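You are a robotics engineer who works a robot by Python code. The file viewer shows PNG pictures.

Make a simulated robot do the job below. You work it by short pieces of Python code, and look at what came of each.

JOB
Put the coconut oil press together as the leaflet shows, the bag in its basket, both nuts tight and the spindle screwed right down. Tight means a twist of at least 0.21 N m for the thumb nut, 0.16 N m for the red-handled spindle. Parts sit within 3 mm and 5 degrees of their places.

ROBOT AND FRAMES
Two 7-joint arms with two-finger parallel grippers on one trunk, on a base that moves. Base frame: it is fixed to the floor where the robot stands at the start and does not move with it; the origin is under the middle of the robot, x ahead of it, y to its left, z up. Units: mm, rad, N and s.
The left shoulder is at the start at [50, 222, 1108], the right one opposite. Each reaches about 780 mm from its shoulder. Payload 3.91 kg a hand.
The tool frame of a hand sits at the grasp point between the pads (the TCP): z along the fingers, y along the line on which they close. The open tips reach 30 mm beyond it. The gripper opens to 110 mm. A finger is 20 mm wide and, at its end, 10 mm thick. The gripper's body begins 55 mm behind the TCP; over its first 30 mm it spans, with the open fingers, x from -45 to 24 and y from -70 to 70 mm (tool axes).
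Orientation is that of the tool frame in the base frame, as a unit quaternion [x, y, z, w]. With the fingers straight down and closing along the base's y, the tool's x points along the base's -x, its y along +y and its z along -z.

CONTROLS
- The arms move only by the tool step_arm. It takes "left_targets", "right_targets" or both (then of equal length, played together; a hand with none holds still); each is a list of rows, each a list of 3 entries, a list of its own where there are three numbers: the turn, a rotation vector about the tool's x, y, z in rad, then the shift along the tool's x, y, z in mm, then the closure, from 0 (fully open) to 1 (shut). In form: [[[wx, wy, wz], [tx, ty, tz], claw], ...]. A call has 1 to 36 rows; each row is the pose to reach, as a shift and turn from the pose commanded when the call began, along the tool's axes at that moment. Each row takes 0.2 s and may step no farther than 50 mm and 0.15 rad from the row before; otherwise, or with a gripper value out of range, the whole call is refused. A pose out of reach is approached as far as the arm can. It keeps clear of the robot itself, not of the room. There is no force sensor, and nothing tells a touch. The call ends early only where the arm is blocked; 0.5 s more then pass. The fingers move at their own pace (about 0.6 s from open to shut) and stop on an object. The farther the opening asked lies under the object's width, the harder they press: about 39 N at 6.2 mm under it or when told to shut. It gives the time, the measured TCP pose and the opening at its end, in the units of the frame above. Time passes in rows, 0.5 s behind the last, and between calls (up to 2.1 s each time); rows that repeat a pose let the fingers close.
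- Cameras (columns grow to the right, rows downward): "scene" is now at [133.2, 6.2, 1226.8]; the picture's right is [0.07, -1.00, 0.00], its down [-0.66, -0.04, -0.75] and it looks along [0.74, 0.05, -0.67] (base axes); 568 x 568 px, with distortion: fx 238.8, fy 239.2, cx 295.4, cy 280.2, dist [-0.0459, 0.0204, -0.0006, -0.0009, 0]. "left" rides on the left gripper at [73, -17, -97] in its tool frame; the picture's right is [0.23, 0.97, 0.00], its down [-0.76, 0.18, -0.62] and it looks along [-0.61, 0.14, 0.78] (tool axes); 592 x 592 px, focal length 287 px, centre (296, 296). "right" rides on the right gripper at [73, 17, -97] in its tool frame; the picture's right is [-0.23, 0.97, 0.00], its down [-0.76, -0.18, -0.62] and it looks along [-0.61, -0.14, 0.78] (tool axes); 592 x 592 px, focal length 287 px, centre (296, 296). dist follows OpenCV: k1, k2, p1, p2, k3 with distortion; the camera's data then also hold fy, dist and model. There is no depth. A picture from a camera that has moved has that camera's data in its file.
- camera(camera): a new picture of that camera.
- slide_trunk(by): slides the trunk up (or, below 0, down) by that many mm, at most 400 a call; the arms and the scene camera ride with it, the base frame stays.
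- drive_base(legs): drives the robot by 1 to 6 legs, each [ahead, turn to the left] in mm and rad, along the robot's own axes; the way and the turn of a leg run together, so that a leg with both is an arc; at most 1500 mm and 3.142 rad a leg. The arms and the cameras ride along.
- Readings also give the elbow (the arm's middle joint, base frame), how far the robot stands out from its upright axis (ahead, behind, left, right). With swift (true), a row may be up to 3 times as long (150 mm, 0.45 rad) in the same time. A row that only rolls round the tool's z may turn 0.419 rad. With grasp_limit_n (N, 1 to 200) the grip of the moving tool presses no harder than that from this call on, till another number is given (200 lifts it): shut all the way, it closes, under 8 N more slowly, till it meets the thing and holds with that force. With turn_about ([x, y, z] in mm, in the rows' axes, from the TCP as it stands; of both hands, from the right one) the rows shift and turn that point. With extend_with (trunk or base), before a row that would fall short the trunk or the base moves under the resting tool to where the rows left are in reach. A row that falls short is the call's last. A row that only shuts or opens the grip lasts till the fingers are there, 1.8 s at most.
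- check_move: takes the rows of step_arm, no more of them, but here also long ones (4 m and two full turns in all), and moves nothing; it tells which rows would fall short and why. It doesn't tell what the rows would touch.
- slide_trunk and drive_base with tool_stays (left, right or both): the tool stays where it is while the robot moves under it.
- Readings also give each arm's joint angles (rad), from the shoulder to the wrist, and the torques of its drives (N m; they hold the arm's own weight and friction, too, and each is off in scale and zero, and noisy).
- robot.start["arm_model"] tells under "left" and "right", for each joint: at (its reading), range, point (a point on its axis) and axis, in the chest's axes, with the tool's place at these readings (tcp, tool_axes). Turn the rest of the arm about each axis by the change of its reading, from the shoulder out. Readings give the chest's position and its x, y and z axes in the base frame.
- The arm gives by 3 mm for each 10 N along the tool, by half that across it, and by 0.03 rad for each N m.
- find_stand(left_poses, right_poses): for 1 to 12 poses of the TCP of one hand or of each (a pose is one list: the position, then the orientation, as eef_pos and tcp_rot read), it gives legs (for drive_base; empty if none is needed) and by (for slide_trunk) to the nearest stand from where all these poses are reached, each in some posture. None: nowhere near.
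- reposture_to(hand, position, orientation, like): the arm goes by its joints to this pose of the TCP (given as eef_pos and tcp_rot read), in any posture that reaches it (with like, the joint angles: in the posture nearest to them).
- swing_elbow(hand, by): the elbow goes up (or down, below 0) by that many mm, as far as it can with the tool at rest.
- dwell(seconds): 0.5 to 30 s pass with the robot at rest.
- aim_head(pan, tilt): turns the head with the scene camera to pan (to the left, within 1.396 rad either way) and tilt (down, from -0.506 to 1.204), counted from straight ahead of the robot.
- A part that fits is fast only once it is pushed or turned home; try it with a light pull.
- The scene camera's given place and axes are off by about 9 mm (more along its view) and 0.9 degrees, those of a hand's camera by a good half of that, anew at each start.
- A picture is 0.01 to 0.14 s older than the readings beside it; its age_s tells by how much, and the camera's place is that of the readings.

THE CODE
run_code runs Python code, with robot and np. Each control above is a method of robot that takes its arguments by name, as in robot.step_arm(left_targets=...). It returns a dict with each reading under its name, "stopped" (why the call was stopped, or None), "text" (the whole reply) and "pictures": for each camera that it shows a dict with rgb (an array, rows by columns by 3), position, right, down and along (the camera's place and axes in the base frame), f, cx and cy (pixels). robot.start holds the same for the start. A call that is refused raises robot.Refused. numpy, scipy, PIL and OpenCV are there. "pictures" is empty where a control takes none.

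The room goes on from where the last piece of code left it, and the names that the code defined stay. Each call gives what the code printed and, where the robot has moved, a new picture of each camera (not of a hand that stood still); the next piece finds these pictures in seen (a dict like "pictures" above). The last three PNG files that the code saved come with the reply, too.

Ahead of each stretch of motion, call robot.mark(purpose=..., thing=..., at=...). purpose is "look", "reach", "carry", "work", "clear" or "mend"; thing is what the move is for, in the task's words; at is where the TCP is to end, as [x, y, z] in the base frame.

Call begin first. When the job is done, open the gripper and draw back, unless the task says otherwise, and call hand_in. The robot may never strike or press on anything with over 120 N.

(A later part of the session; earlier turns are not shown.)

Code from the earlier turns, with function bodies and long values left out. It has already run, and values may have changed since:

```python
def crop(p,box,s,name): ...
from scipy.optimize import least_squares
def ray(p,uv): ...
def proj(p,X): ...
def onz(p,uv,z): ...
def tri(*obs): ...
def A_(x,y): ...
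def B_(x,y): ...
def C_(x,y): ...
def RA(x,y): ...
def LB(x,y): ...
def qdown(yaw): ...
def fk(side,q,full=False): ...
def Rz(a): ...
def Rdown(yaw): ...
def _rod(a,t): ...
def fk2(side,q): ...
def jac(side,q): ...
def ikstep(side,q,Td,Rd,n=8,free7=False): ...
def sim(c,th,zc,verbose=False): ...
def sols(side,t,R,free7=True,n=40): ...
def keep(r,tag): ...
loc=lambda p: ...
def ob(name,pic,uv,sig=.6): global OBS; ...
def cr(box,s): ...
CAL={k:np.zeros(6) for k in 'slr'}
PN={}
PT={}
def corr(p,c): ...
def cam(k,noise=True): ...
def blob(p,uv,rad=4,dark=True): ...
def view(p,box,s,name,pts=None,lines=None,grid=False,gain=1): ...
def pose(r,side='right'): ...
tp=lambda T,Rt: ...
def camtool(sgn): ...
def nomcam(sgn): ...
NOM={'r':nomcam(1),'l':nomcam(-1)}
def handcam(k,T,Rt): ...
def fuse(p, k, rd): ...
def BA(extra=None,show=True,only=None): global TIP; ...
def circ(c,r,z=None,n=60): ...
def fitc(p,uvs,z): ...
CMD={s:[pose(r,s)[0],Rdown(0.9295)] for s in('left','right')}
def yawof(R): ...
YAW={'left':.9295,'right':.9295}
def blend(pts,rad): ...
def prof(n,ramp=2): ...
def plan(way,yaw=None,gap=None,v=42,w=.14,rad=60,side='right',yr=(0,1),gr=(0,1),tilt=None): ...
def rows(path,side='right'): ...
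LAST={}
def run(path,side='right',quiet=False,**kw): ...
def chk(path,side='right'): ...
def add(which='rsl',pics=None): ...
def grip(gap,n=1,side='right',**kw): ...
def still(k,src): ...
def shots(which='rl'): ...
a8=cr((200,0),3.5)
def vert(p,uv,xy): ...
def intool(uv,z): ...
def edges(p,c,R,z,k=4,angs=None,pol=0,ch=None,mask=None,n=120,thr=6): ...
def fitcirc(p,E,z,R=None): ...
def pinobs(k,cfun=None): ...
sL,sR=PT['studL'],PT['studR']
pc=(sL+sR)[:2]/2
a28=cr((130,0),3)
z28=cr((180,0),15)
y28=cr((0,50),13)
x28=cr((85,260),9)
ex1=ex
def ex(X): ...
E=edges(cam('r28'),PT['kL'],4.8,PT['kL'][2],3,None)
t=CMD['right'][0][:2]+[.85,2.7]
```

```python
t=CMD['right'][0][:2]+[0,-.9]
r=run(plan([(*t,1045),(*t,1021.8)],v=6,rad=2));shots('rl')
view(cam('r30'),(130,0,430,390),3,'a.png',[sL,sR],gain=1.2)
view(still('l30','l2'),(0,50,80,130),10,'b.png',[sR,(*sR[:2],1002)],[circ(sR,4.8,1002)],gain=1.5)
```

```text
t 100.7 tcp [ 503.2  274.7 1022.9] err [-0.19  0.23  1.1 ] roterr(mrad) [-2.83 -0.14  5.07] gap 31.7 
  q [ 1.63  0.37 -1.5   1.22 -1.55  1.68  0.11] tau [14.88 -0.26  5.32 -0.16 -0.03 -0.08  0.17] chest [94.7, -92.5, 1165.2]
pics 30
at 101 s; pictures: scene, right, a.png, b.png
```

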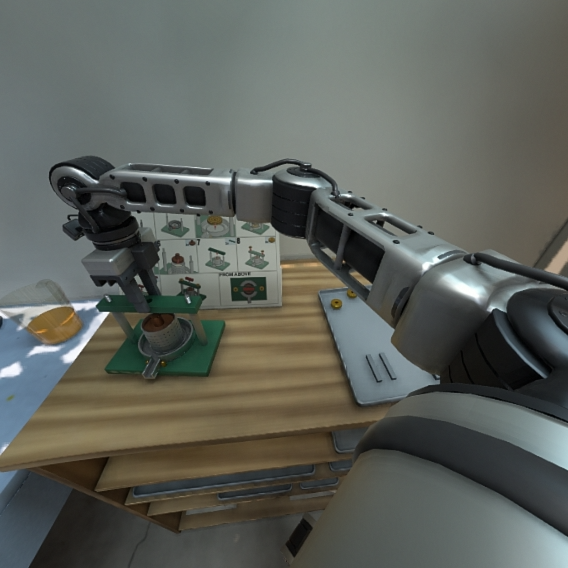

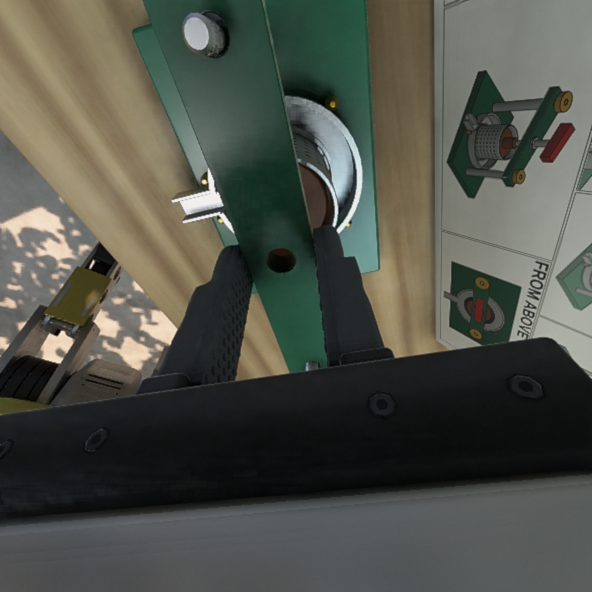

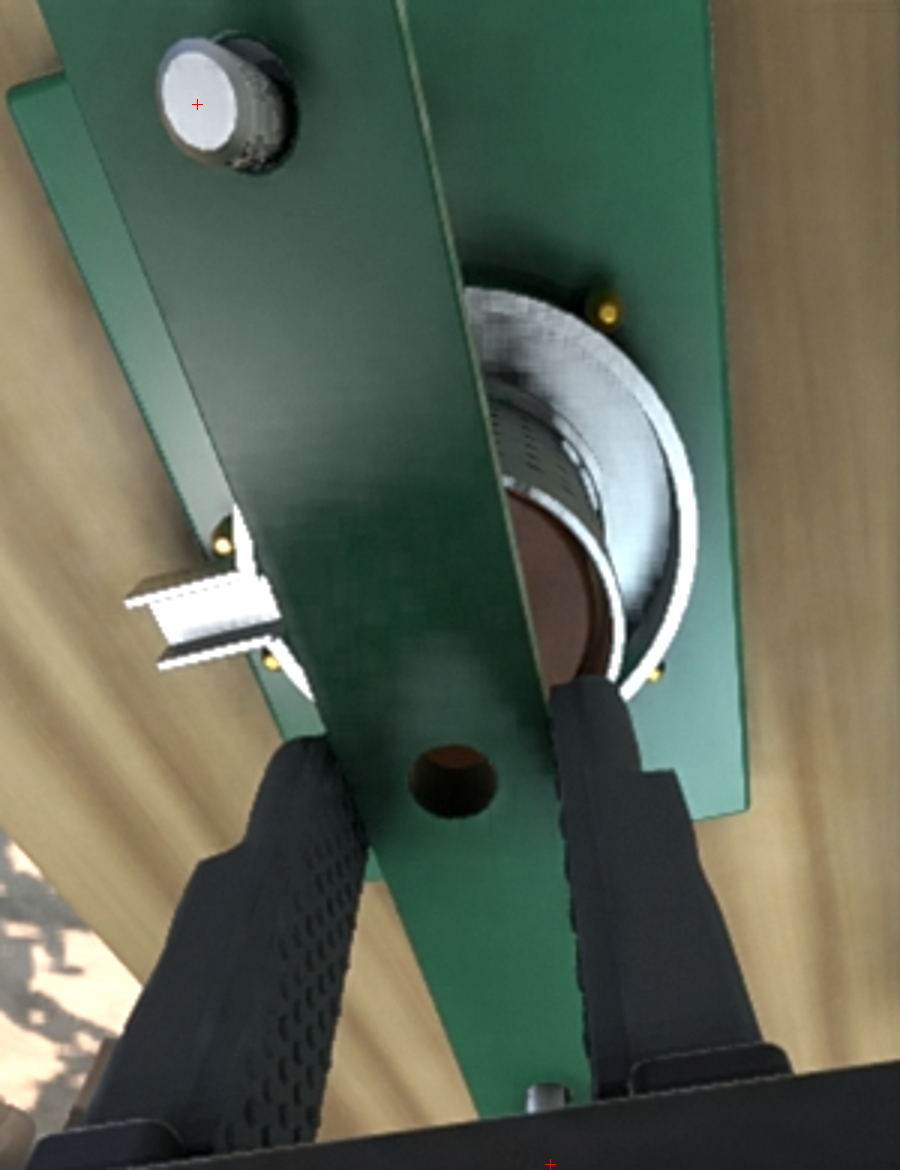

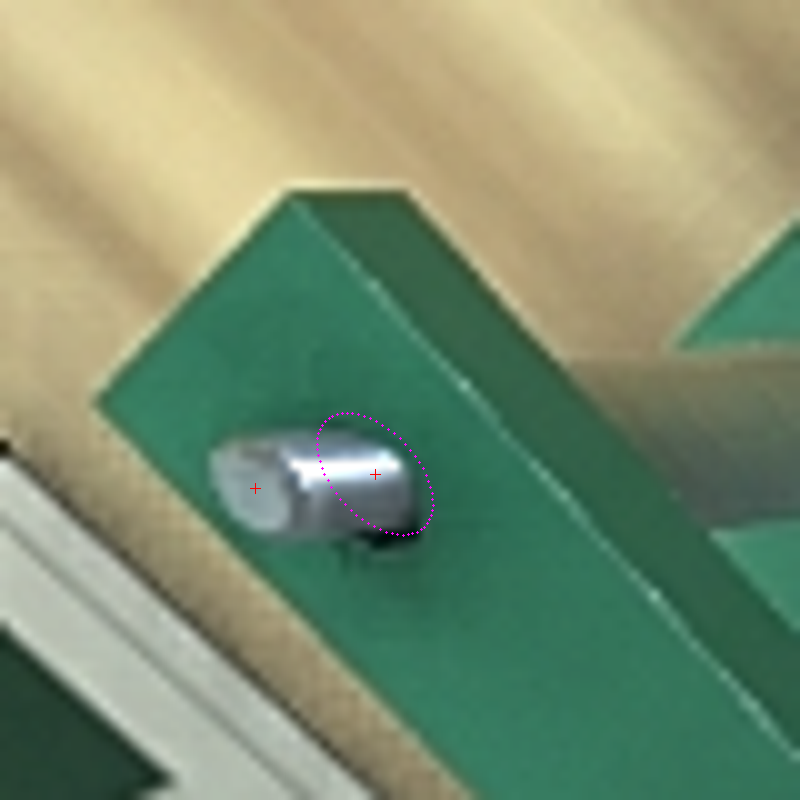

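```python
a30=cr((130,0),3)
for n,uv in dict(studL=(198,102),pinBL=(607,313),pinFL=(223,545),pinFR=(270,661),cBR=(749,810),cFL=(7,92),mC=(453,781)).items():ob(n,'r30',a30(*uv),.5 if n[0]!='c' else 1)
ob('studR','l2',cr((0,50),10)(252,487),.4)
r8=cam('r8')
def flats(p,c,uvs,z=882.2):
    X=np.array([onz(p,u,z)[:2] for u in uvs])-c[:2];a=np.arctan2(X[:,1],X[:,0]);m=np.angle(np.exp(12j*a).mean())/12
    return m+np.pi/12,np.linalg.norm(X,axis=1).mean()
f2=flats(r8,PT['nut2'],[a8(*u) for u in[(684,378),(742,376),(802,338),(847,272),(865,190),(850,120),(803,75),(735,75),(668,123),(624,200),(616,280),(637,345)]])
f1=flats(r8,PT['nut1'],[a8(*u) for u in[(191,222),(256,220),(310,177),(339,100),(132,180),(90,103)]]);print(f1,f2,PT['nut1'],PT['nut2'])
TH=.9295
def ikw(p,yaw,q=None):
    rd=LAST['r'];q=np.array(rd['right_joint angles']) if q is None else q
    cp=np.array(rd['chest position']);return ikstep('right',q,Rz(-TH)@(np.array(p)-cp),Rz(-TH)@Rdown(yaw),60)
for p in[(*sR[:2],1050),(*sL[:2],1050),(*pc,1080)]:print(p,ikw(p,-1.4))
view(cam('r9'),(170,0,592,200),3,'a.png',gain=1.2)
```

```text
(np.float64(0.04152843827026256), np.float64(14.630539029364714)) (np.float64(0.0482052264570014), np.float64(14.730292269619872)) [678.49 -89.93 882.27] [ 725.8  -133.3   882.26]
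(np.float64(510.786779937501), np.float64(195.72008019971219), 1050) (array([ 1.93,  0.62, -1.83,  1.58, -1.28,  1.52,  0.11]), np.float64(0.000240765600473487))
(np.float64(494.4858862921914), np.float64(351.1178515882136), 1050) (array([ 1.78, -0.04, -1.82,  0.55, -1.25,  1.62, -0.25]), np.float64(0.0008318322116169247))
(np.float64(502.63633311484625), np.float64(273.4189658939629), 1080) (array([ 1.97,  0.32, -1.91,  1.16, -1.14,  1.54, -0.04]), np.float64(0.0008269376843318603))
at 101 s; pictures: a.png
```

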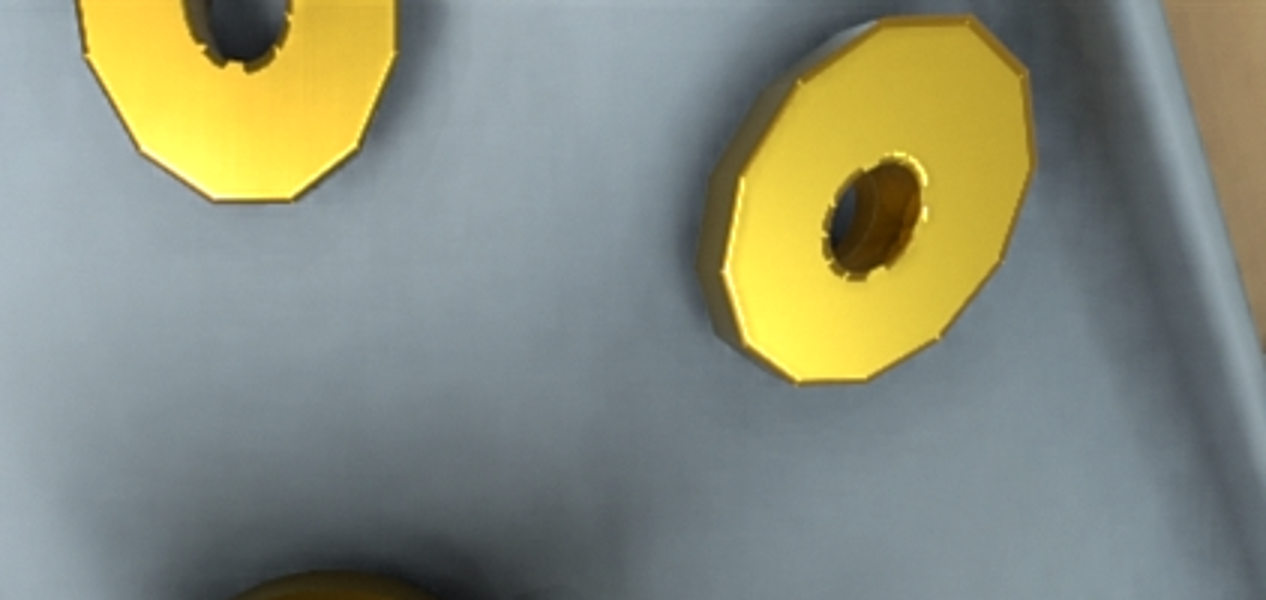

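```python
robot.mark(purpose='clear',thing='green beam',at=[*t,1060])
r=grip(41)
n1=PT['nut1'][:2]
robot.mark(purpose='reach',thing='first thumb nut',at=[*n1,902])
path=plan([(*t,1075),(590,70,1060),(*n1,990),(*n1,903)],gap=41,yaw=-.480,rad=[30,100,55],yr=(.15,.8),v=38);chk(path)
r=run(path);shots('rl')
r31=cam('r31')
view(r31,(200,170,370,340),6,'a.png',[PT['nut1']],[circ(n1,15,882.2)],gain=1.2)
view(still('l31','l2'),(0,50,220,240),5.5,'b.png',[sR,(*pc,1002.5)],None,gain=1.3)
```

```text
t 101.2 tcp [ 502.4  274.3 1021.9] err [-0.99 -0.17  0.1 ] roterr(mrad) [-2.83 -0.14  5.07] gap 41.0 
  q [ 1.62  0.36 -1.5   1.22 -1.55  1.68  0.11] tau [14.24  0.19  5.5   0.48  0.11 -0.12  0.21] chest [94.7, -92.5, 1165.2]
16 every row is in reach
t 104.8 tcp [679.9 -90.5 902. ] err [ 1.41 -0.57 -1.  ] roterr(mrad) [-5.83  1.43  1.2 ] gap 41.0 
  q [ 1.29  1.54 -1.54  1.8  -1.64  1.33 -1.47] tau [ 5.6   2.65  5.48  0.57  0.07 -0.09  0.17] chest [95.5, -93.6, 1169.8]
pics 31
at 105 s; pictures: scene, right, a.png, b.png
```

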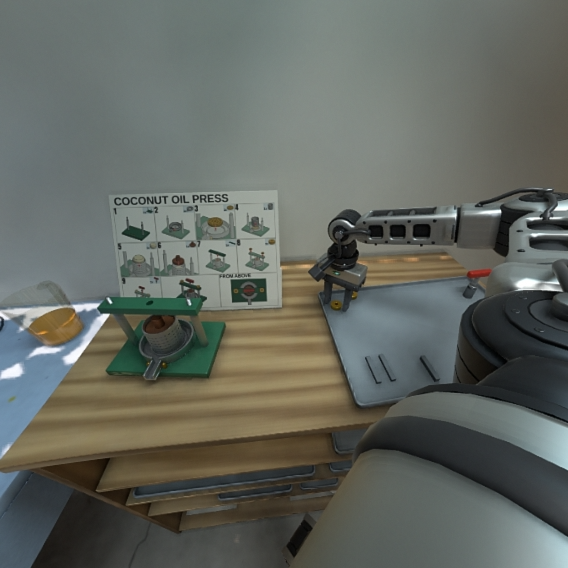

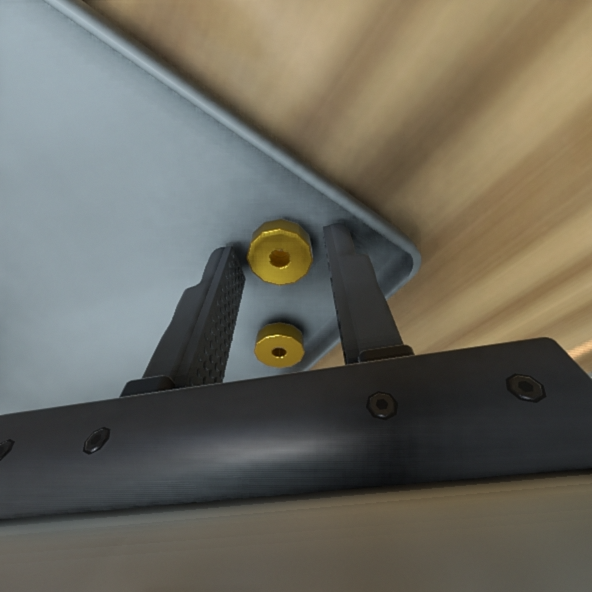

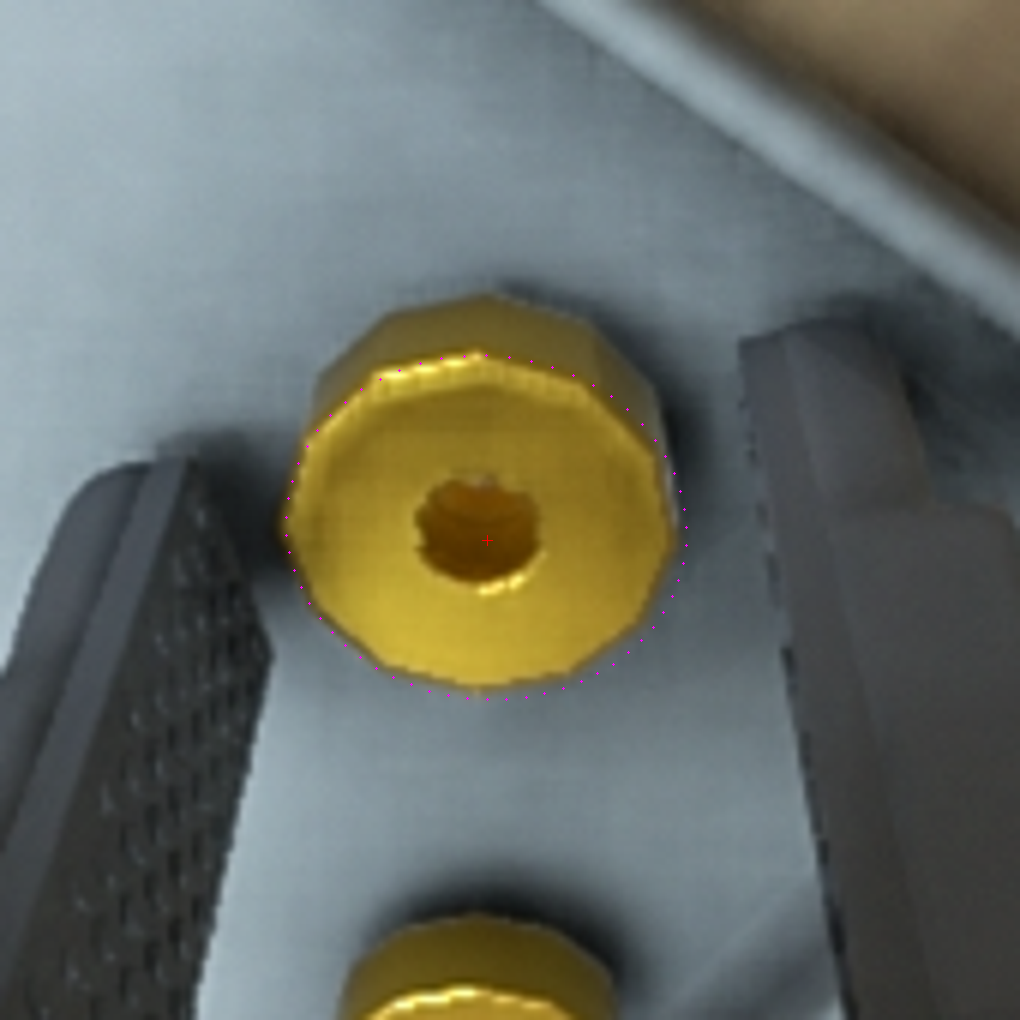

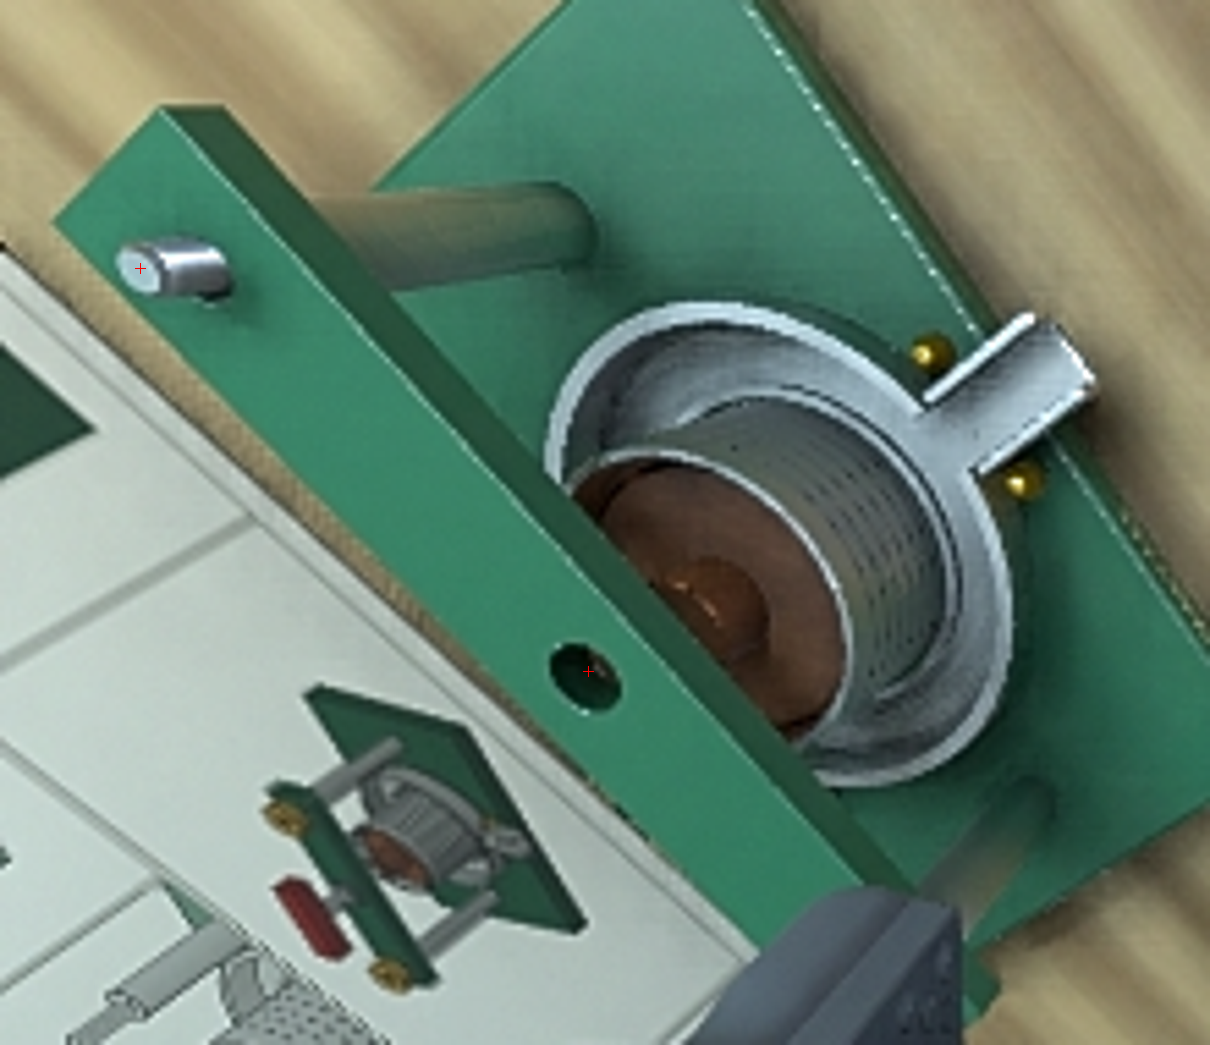

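```python
a31=cr((200,170),6)
ob('nut1','r31',a31(479,531),.4);ob('nut2','r31',blob(r31,(279,352),6),.5);ob('mC','l2',cr((0,50),5.5)(586,678),.4)
BA(ex,only=['nut1','nut2','studL','studR','mC'])
r31=cam('r31');NC=corr(NOM['r'],CAL['r'])
zt=NC['position'][2]+r31['position'][2]-PT['nut1'][2]
h=intool(a31(479,531),zt);print(h,PN['r31'])
```

```text
s [-2.39 -4.89 -9.82] [ 0.07 -0.07  0.41]
l [-1.85 -0.81  7.87] [0.19 0.41 0.55]
r [5.74 0.41 8.18] [-0.17  0.58 -0.13]
tip [ 9.36 56.18 27.4 ] cost 86.91746018526247 [[0.2, -0.0], [-0.7, 0.1], [0.1, -0.4], [0.3, 0.3], [-0.0, 0.7], [0.1, 0.3], [-0.4, -0.8], [0.1, -0.4]]
mC [ 503.63  274.22 1002.69] {'r30': 0.1, 'l2': 0.1}
nut1 [678.27 -89.94 881.97] {'s0': 0.6, 'r0': 0.1, 'l1': 0.3, 'r2': 0.0, 's3': 0.1, 'r8': 0.1, 'r31': 0.1}
nut2 [ 725.63 -133.41  882.02] {'s0': 0.2, 'l1': 0.1, 'r2': 0.1, 's3': 0.1, 'r8': 0.1, 'r31': 0.3}
studL [ 494.64  350.9  1017.66] {'s0': 0.3, 'l0': 0.4, 'r2': 0.5, 's2': 0.2, 'r19': 0.2, 'r28': 0.4, 'r30': 0.0}
studR [ 510.81  195.63 1017.67] {'s0': 0.3, 'l0': 0.6, 'r2': 0.1, 's2': 0.8, 'l2': 0.0}
[ 2.14 -0.01 20.21] [ 0.42  0.35  0.18 -0.    0.   -0.  ]
at 105 s; pictures: none, as the robot has not moved
```

```python
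T,R=CMD['right'];T2=T+R@[1.9,0,0]
r=run([(T2,R,1-37/110,YAW['right']),(T2,R,1-37/110,YAW['right']),(T2,R,1.,YAW['right'])])
if r['right_finger_gap']>30.5: r=grip(0)
shots('r');r32=cam('r32')
view(r32,(200,170,370,340),6,'a.png',[PT['nut1']],None,gain=1.2)
def polyfit_center(p,z,c,R=4.4,k=3):
    return fitcirc(p,edges(p,c,R,z,k,None,pol=1),z)
NCt=dict(NC,rgb=r32['rgb']);print(polyfit_center(NCt,20.2,(0,0)))
```

```text
t 105.8 tcp [677.9 -88.8 903.6] err [1.1  0.25 0.6 ] roterr(mrad) [-3.89  0.95  1.2 ] gap 28.0 
  q [ 1.29  1.54 -1.54  1.81 -1.64  1.33 -1.46] tau [5.37 2.68 5.46 0.71 0.24 0.01 0.16] chest [95.5, -93.5, 1169.8]
pics 32
(array([-0.65,  0.03]), np.float64(4.55), 0.16, 120)
at 106 s; pictures: scene, right, a.png
```

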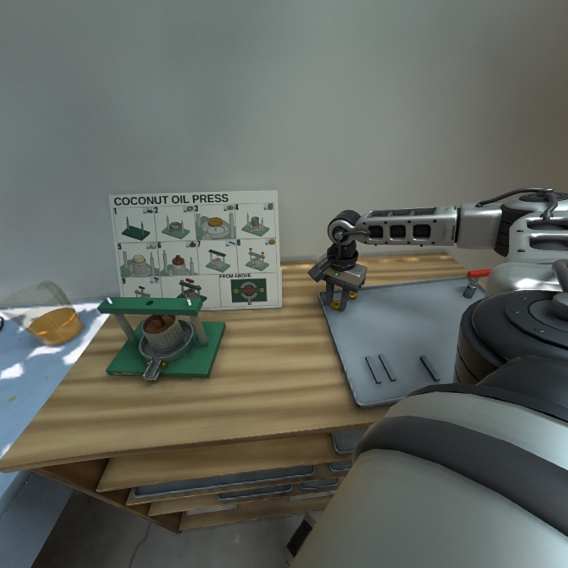

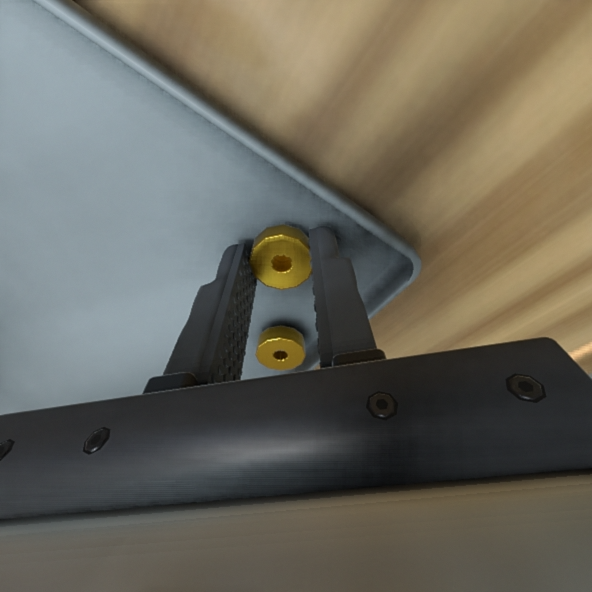

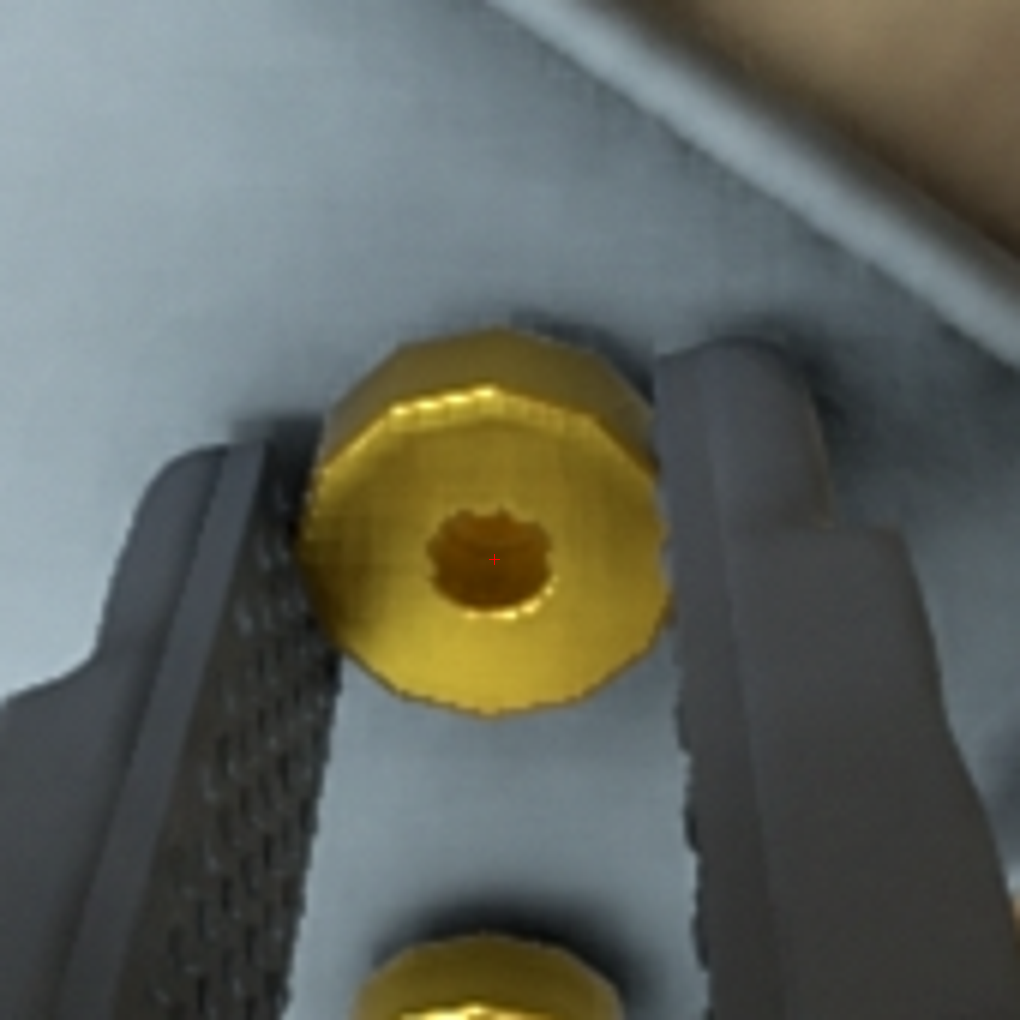

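```python
hn=np.array([-.6,0,0]);sR=PT['studR'];sL=PT['studL'];y0=1.48
t=sR[:2]-(Rdown(y0)@hn)[:2]
robot.mark(purpose='carry',thing='first thumb nut onto the right stud',at=[*t,1051])
path=plan([(*CMD['right'][0][:2],1000),(590,60,1080),(*t,1085),(*t,1060)],yaw=y0,rad=[60,100,22],yr=(.1,.9));chk(path)
r=run(path);r=robot.dwell(seconds=.5);LAST['r']=r;print(pose(r)[0]);shots('rl')
l31=still('l31','l2');w31=cr((0,50),5.5)
cF,cB=[onz(l31,w31(*u),1002.7) for u in[(162,107),(54,219)]];print(cF,cB,np.linalg.norm(cF-cB),(cF+cB)/2-sR)
view(cam('r33'),(180,150,400,380),5,'a.png',[cF,cB,sR,PT['mC'],sL],None,gain=1.2)
view(still('l33','l2'),(0,40,100,140),10,'b.png',[sR],None,gain=1.4)
```

```text
20 every row is in reach
t 110.2 tcp [ 511.6  194.7 1061.5] err [ 0.85 -0.33  1.5 ] roterr(mrad) [ 1.6   4.17 -1.14] gap 28.0 
  q [ 1.66  0.63 -1.41  1.57 -1.49  1.78 -2.73] tau [12.62 -0.08  5.32  0.34  0.14 -0.04  0.14] chest [96.2, -92.1, 1162.9]
[ 511.7  194.5 1061.7]
pics 33
[ 497.61  178.52 1002.7 ] [ 528.34  181.42 1002.7 ] 30.866142122419973 [  2.17 -15.66 -14.97]
at 111 s; pictures: scene, right, a.png, b.png
```

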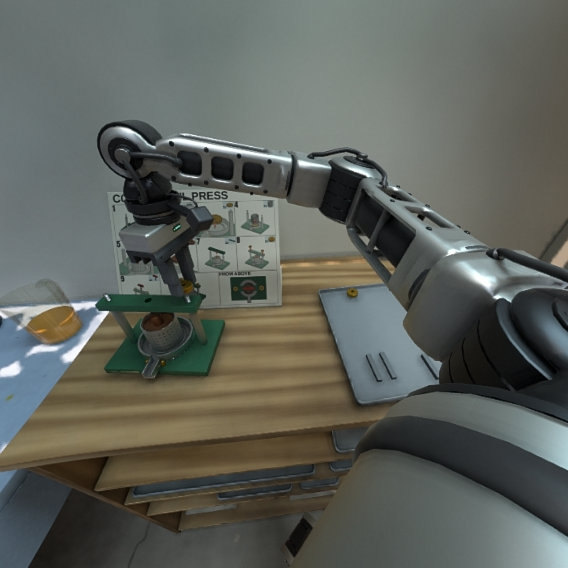

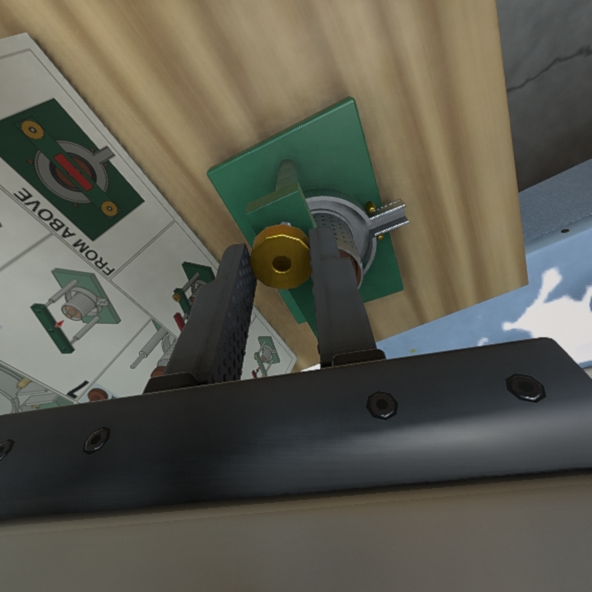

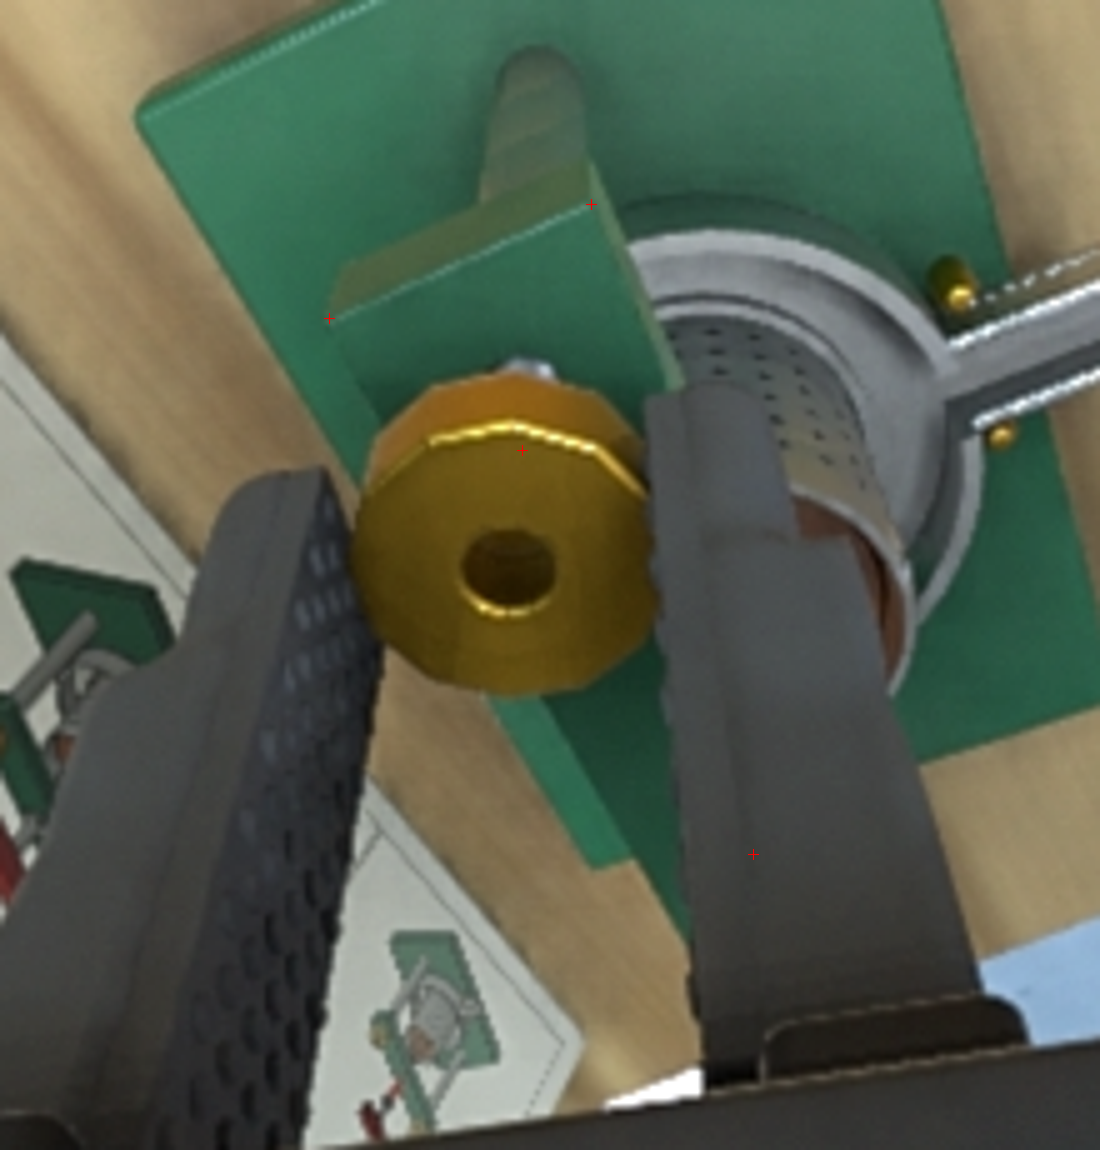

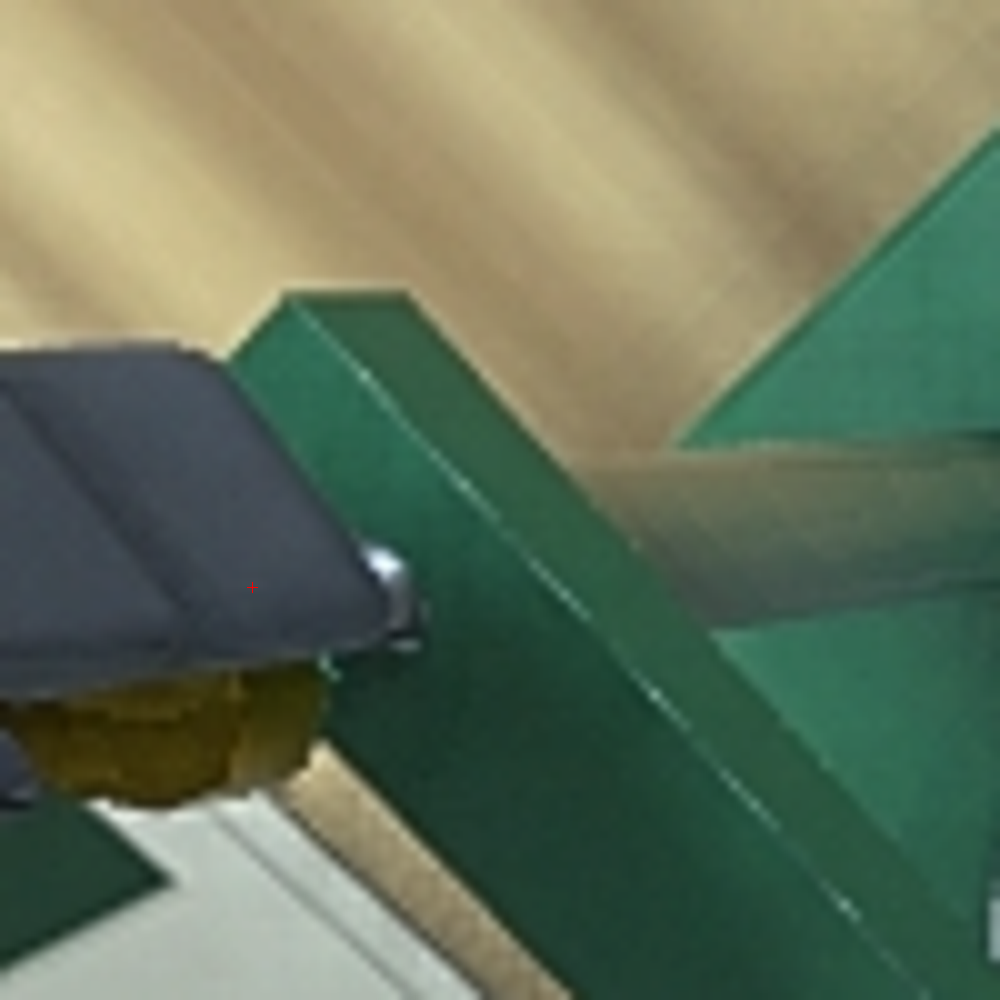

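```python
a33=cr((180,150),5)
ob('mF','l2',w31(162,107),.4);ob('mB','l2',w31(54,219),.4);ob('mF','r33',a33(591,203),.4);ob('mB','r33',a33(329,319),.5);ob('pinFR','r33',a33(959,297),.5);ob('pinFL','r33',a33(1002,436),.5);ob('cBR','r33',a33(137,118),1)
ex2=ex
def ex(X):return ex2(X)+[(X['mF'][2]-X['mC'][2])/.3,(X['mB'][2]-X['mC'][2])/.3]
BA(ex,only=['mF','mB','mC','studR','studL']);r33=cam('r33');NC=corr(NOM['r'],CAL['r']);sR=PT['studR'];sL=PT['studL']
zn=r33['position'][2]+NC['position'][2]-20.5
nh=fitcirc(r33,edges(r33,onz(r33,a33(509,570),zn),4.5,zn,3,None,pol=1),zn);print('nut',zn,nh,onz(r33,a33(509,570),zn),'stud',sR,PN['r33'])
view(r33,(240,190,330,300),11,'a.png',None,[circ(sR,4,1002.7)],gain=1.3)
view(still('l33','l2'),(0,40,100,140),10,'b.png',None,[circ(sR,15,zn-13.3),circ(sR,15,zn),circ(sR,4,1002.7)],gain=1.8)
```

```text
s [-2.38 -4.85 -9.8 ] [ 0.07 -0.08  0.41]
l [-1.85 -0.85  7.84] [0.17 0.41 0.55]
r [5.72 0.44 8.14] [-0.16  0.59 -0.12]
tip [ 9.36 56.2  27.42] cost 87.9716796416653 [[0.2, -0.0], [-0.8, 0.1], [0.1, -0.4], [0.3, 0.2], [-0.1, 0.7], [0.1, 0.3], [-0.4, -0.8], [0.1, -0.4]]
mB [ 528.35  181.41 1002.67] {'l2': 0.0, 'r33': 0.0}
mC [ 503.64  274.22 1002.66] {'r30': 0.1, 'l2': 0.1}
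mF [ 497.5   178.45 1002.65] {'l2': 0.1, 'r33': 0.1}
studL [ 494.63  350.91 1017.67] {'s0': 0.3, 'l0': 0.4, 'r2': 0.5, 's2': 0.2, 'r19': 0.2, 'r28': 0.4, 'r30': 0.0}
studR [ 510.81  195.63 1017.68] {'s0': 0.3, 'l0': 0.7, 'r2': 0.1, 's2': 0.8, 'l2': 0.1}
nut 1041.345332185988 (array([511.22, 195.01]), np.float64(4.23), 0.04, 120) [ 511.32  195.13 1041.35] stud [ 510.81  195.63 1017.68] [ 0.09  0.08 -0.2   0.    0.    0.  ]
at 111 s; pictures: a.png, b.png
```

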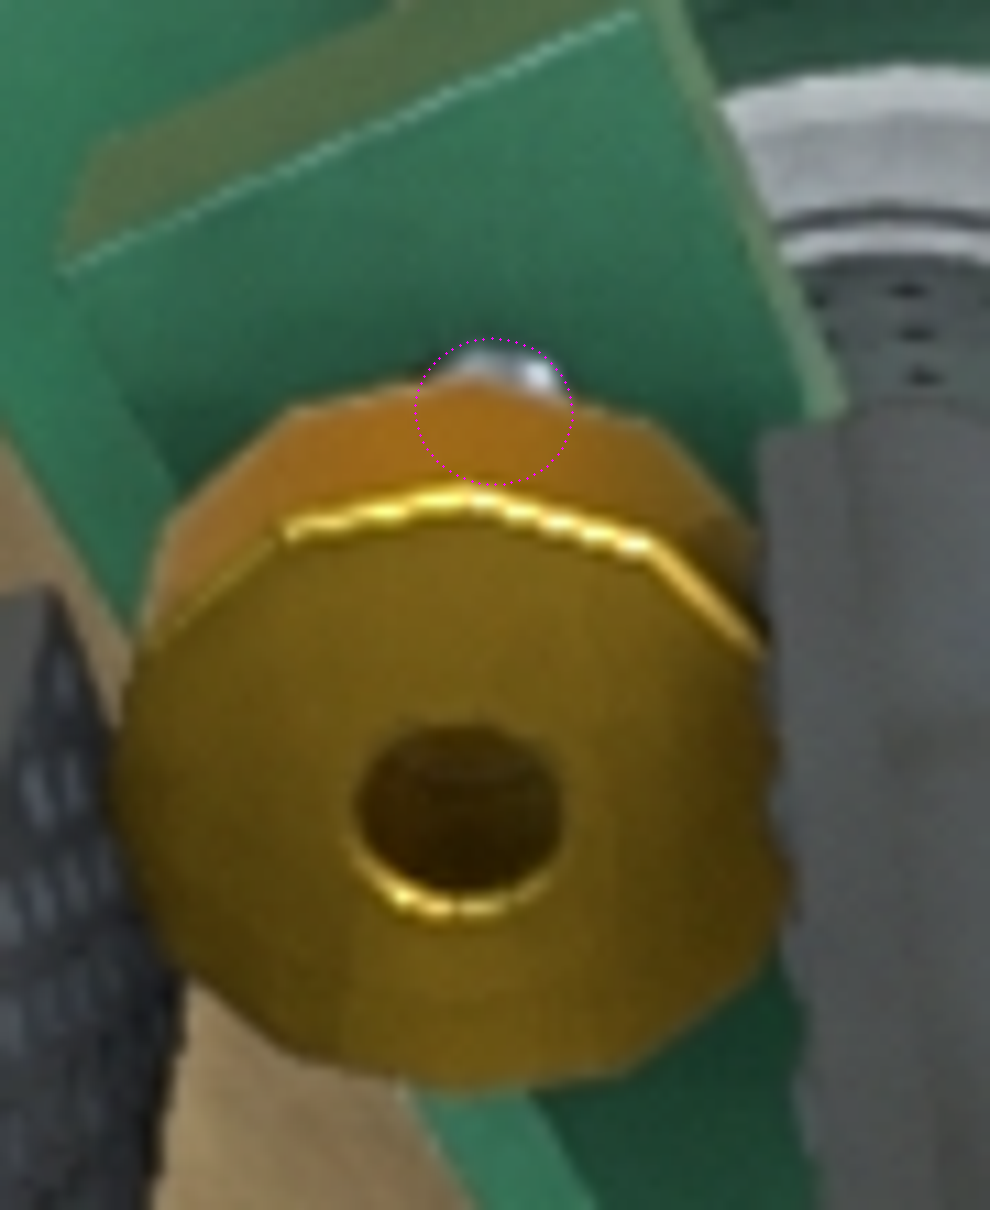

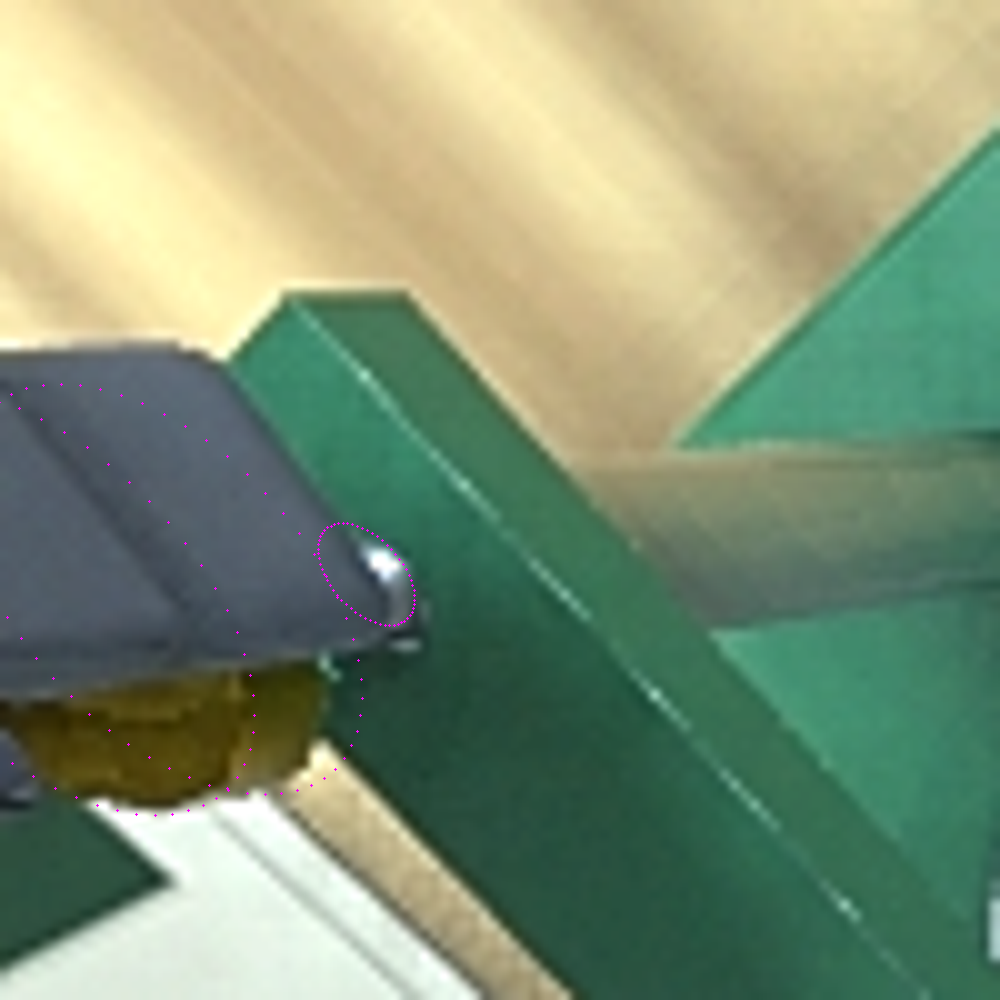

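```python
t=CMD['right'][0][:2]+[-.6,.6]
r=run(plan([(*t,1057),(*t,1046.5)],v=4,rad=2));shots('rl')
def beamz(k,pts):
    # camera height from known beam corners
    p=cam(k);s=least_squares(lambda d:np.concatenate([proj(dict(p,position=p['position']+d),PT[n])[0]-uv for n,uv in pts]),np.zeros(3));return p['position']+s.x
view(cam('r34'),(180,150,400,380),5,'a.png',[PT['mF'],PT['mB']],None,gain=1.2)
view(still('l34','l2'),(0,40,100,140),10,'b.png',None,[circ(sR,15,1016),circ(sR,15,1029.3),circ(sR,4,1002.7)],gain=1.8)
```

```text
t 112.3 tcp [ 510.3  194.5 1046.2] err [ 0.15 -1.13 -0.3 ] roterr(mrad) [4.43 4.05 0.21] gap 28.0 
  q [ 1.63  0.64 -1.42  1.59 -1.51  1.76 -2.73] tau [12.17 -0.01  5.26  0.21  0.27  0.1   0.13] chest [96.2, -92.1, 1162.9]
pics 34
at 112 s; pictures: scene, right, a.png, b.png
```

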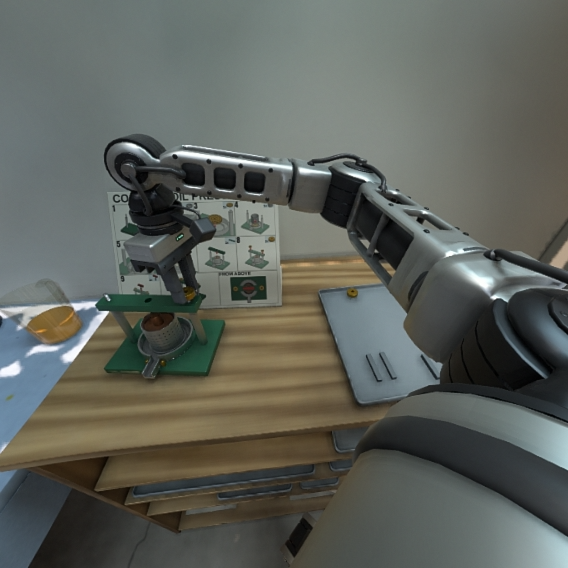

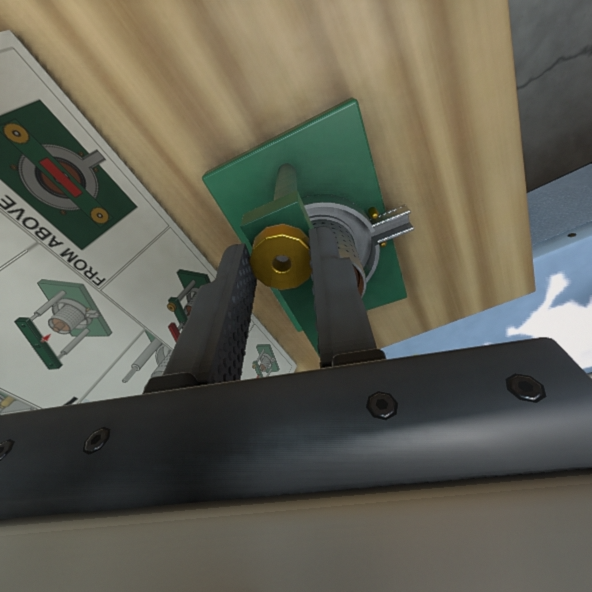

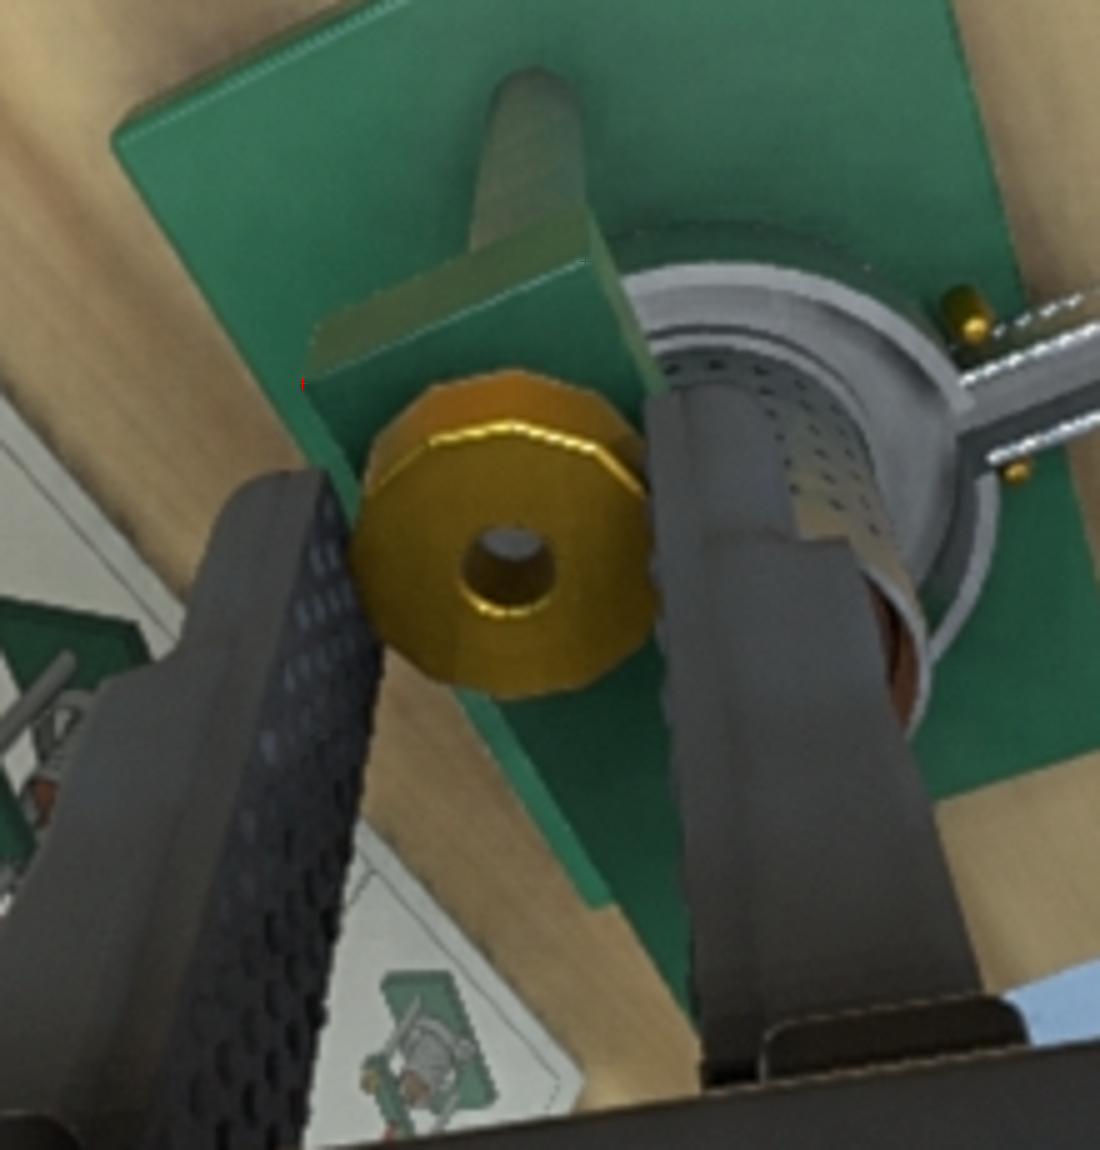

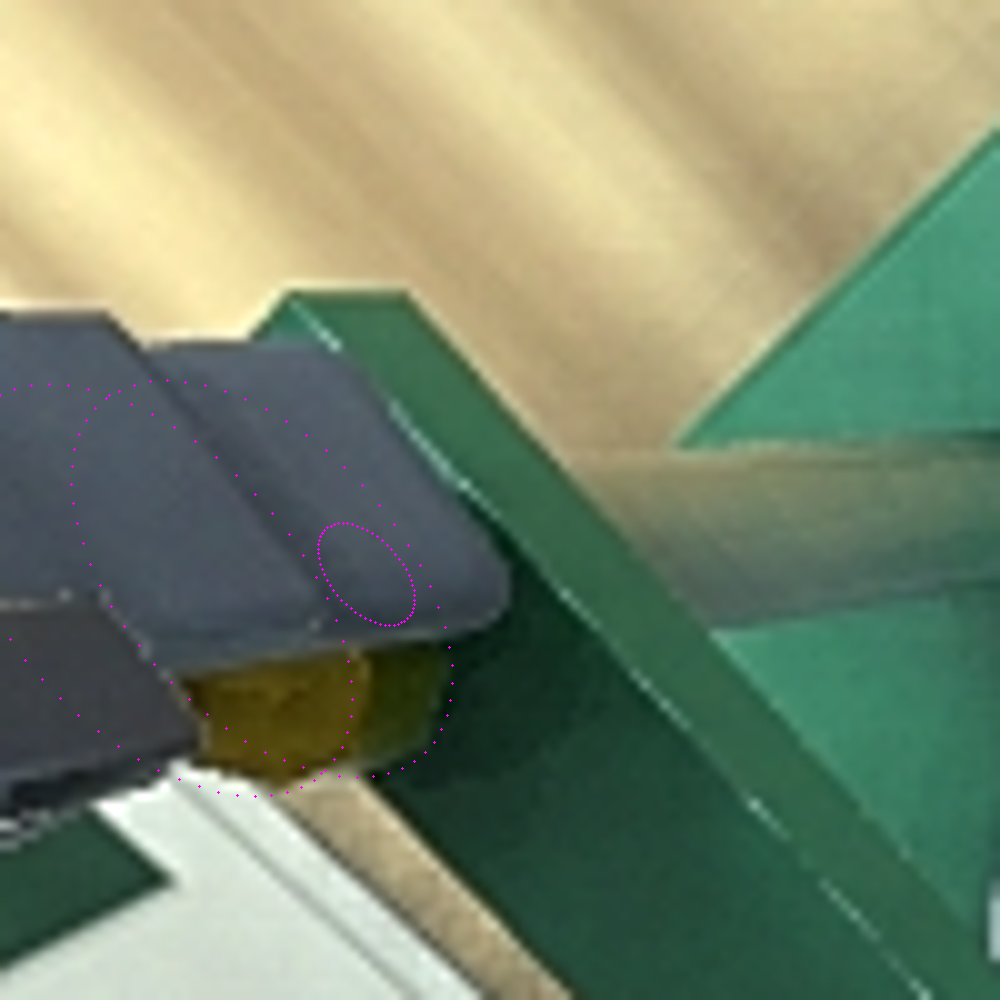

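```python
robot.mark(purpose='work',thing='first thumb nut, screw it tight',at=[*t,1036])
r=run(plan([(*t,1042)],v=2.5));shots('r')
view(cam('r35'),(180,150,400,380),5,'a.png',[PT['mF'],PT['mB']],None,gain=1.2)
```

```text
t 112.9 tcp [ 510.6  194.7 1044.5] err [ 0.45 -0.93  2.5 ] roterr(mrad) [ 4.43  4.04 -1.14] gap 28.1 
  q [ 1.63  0.64 -1.42  1.59 -1.52  1.75 -2.73] tau [10.73  0.58  4.58  1.    0.38  0.46  0.12] chest [96.0, -91.8, 1163.0]
pics 35
at 113 s; pictures: scene, a.png
```

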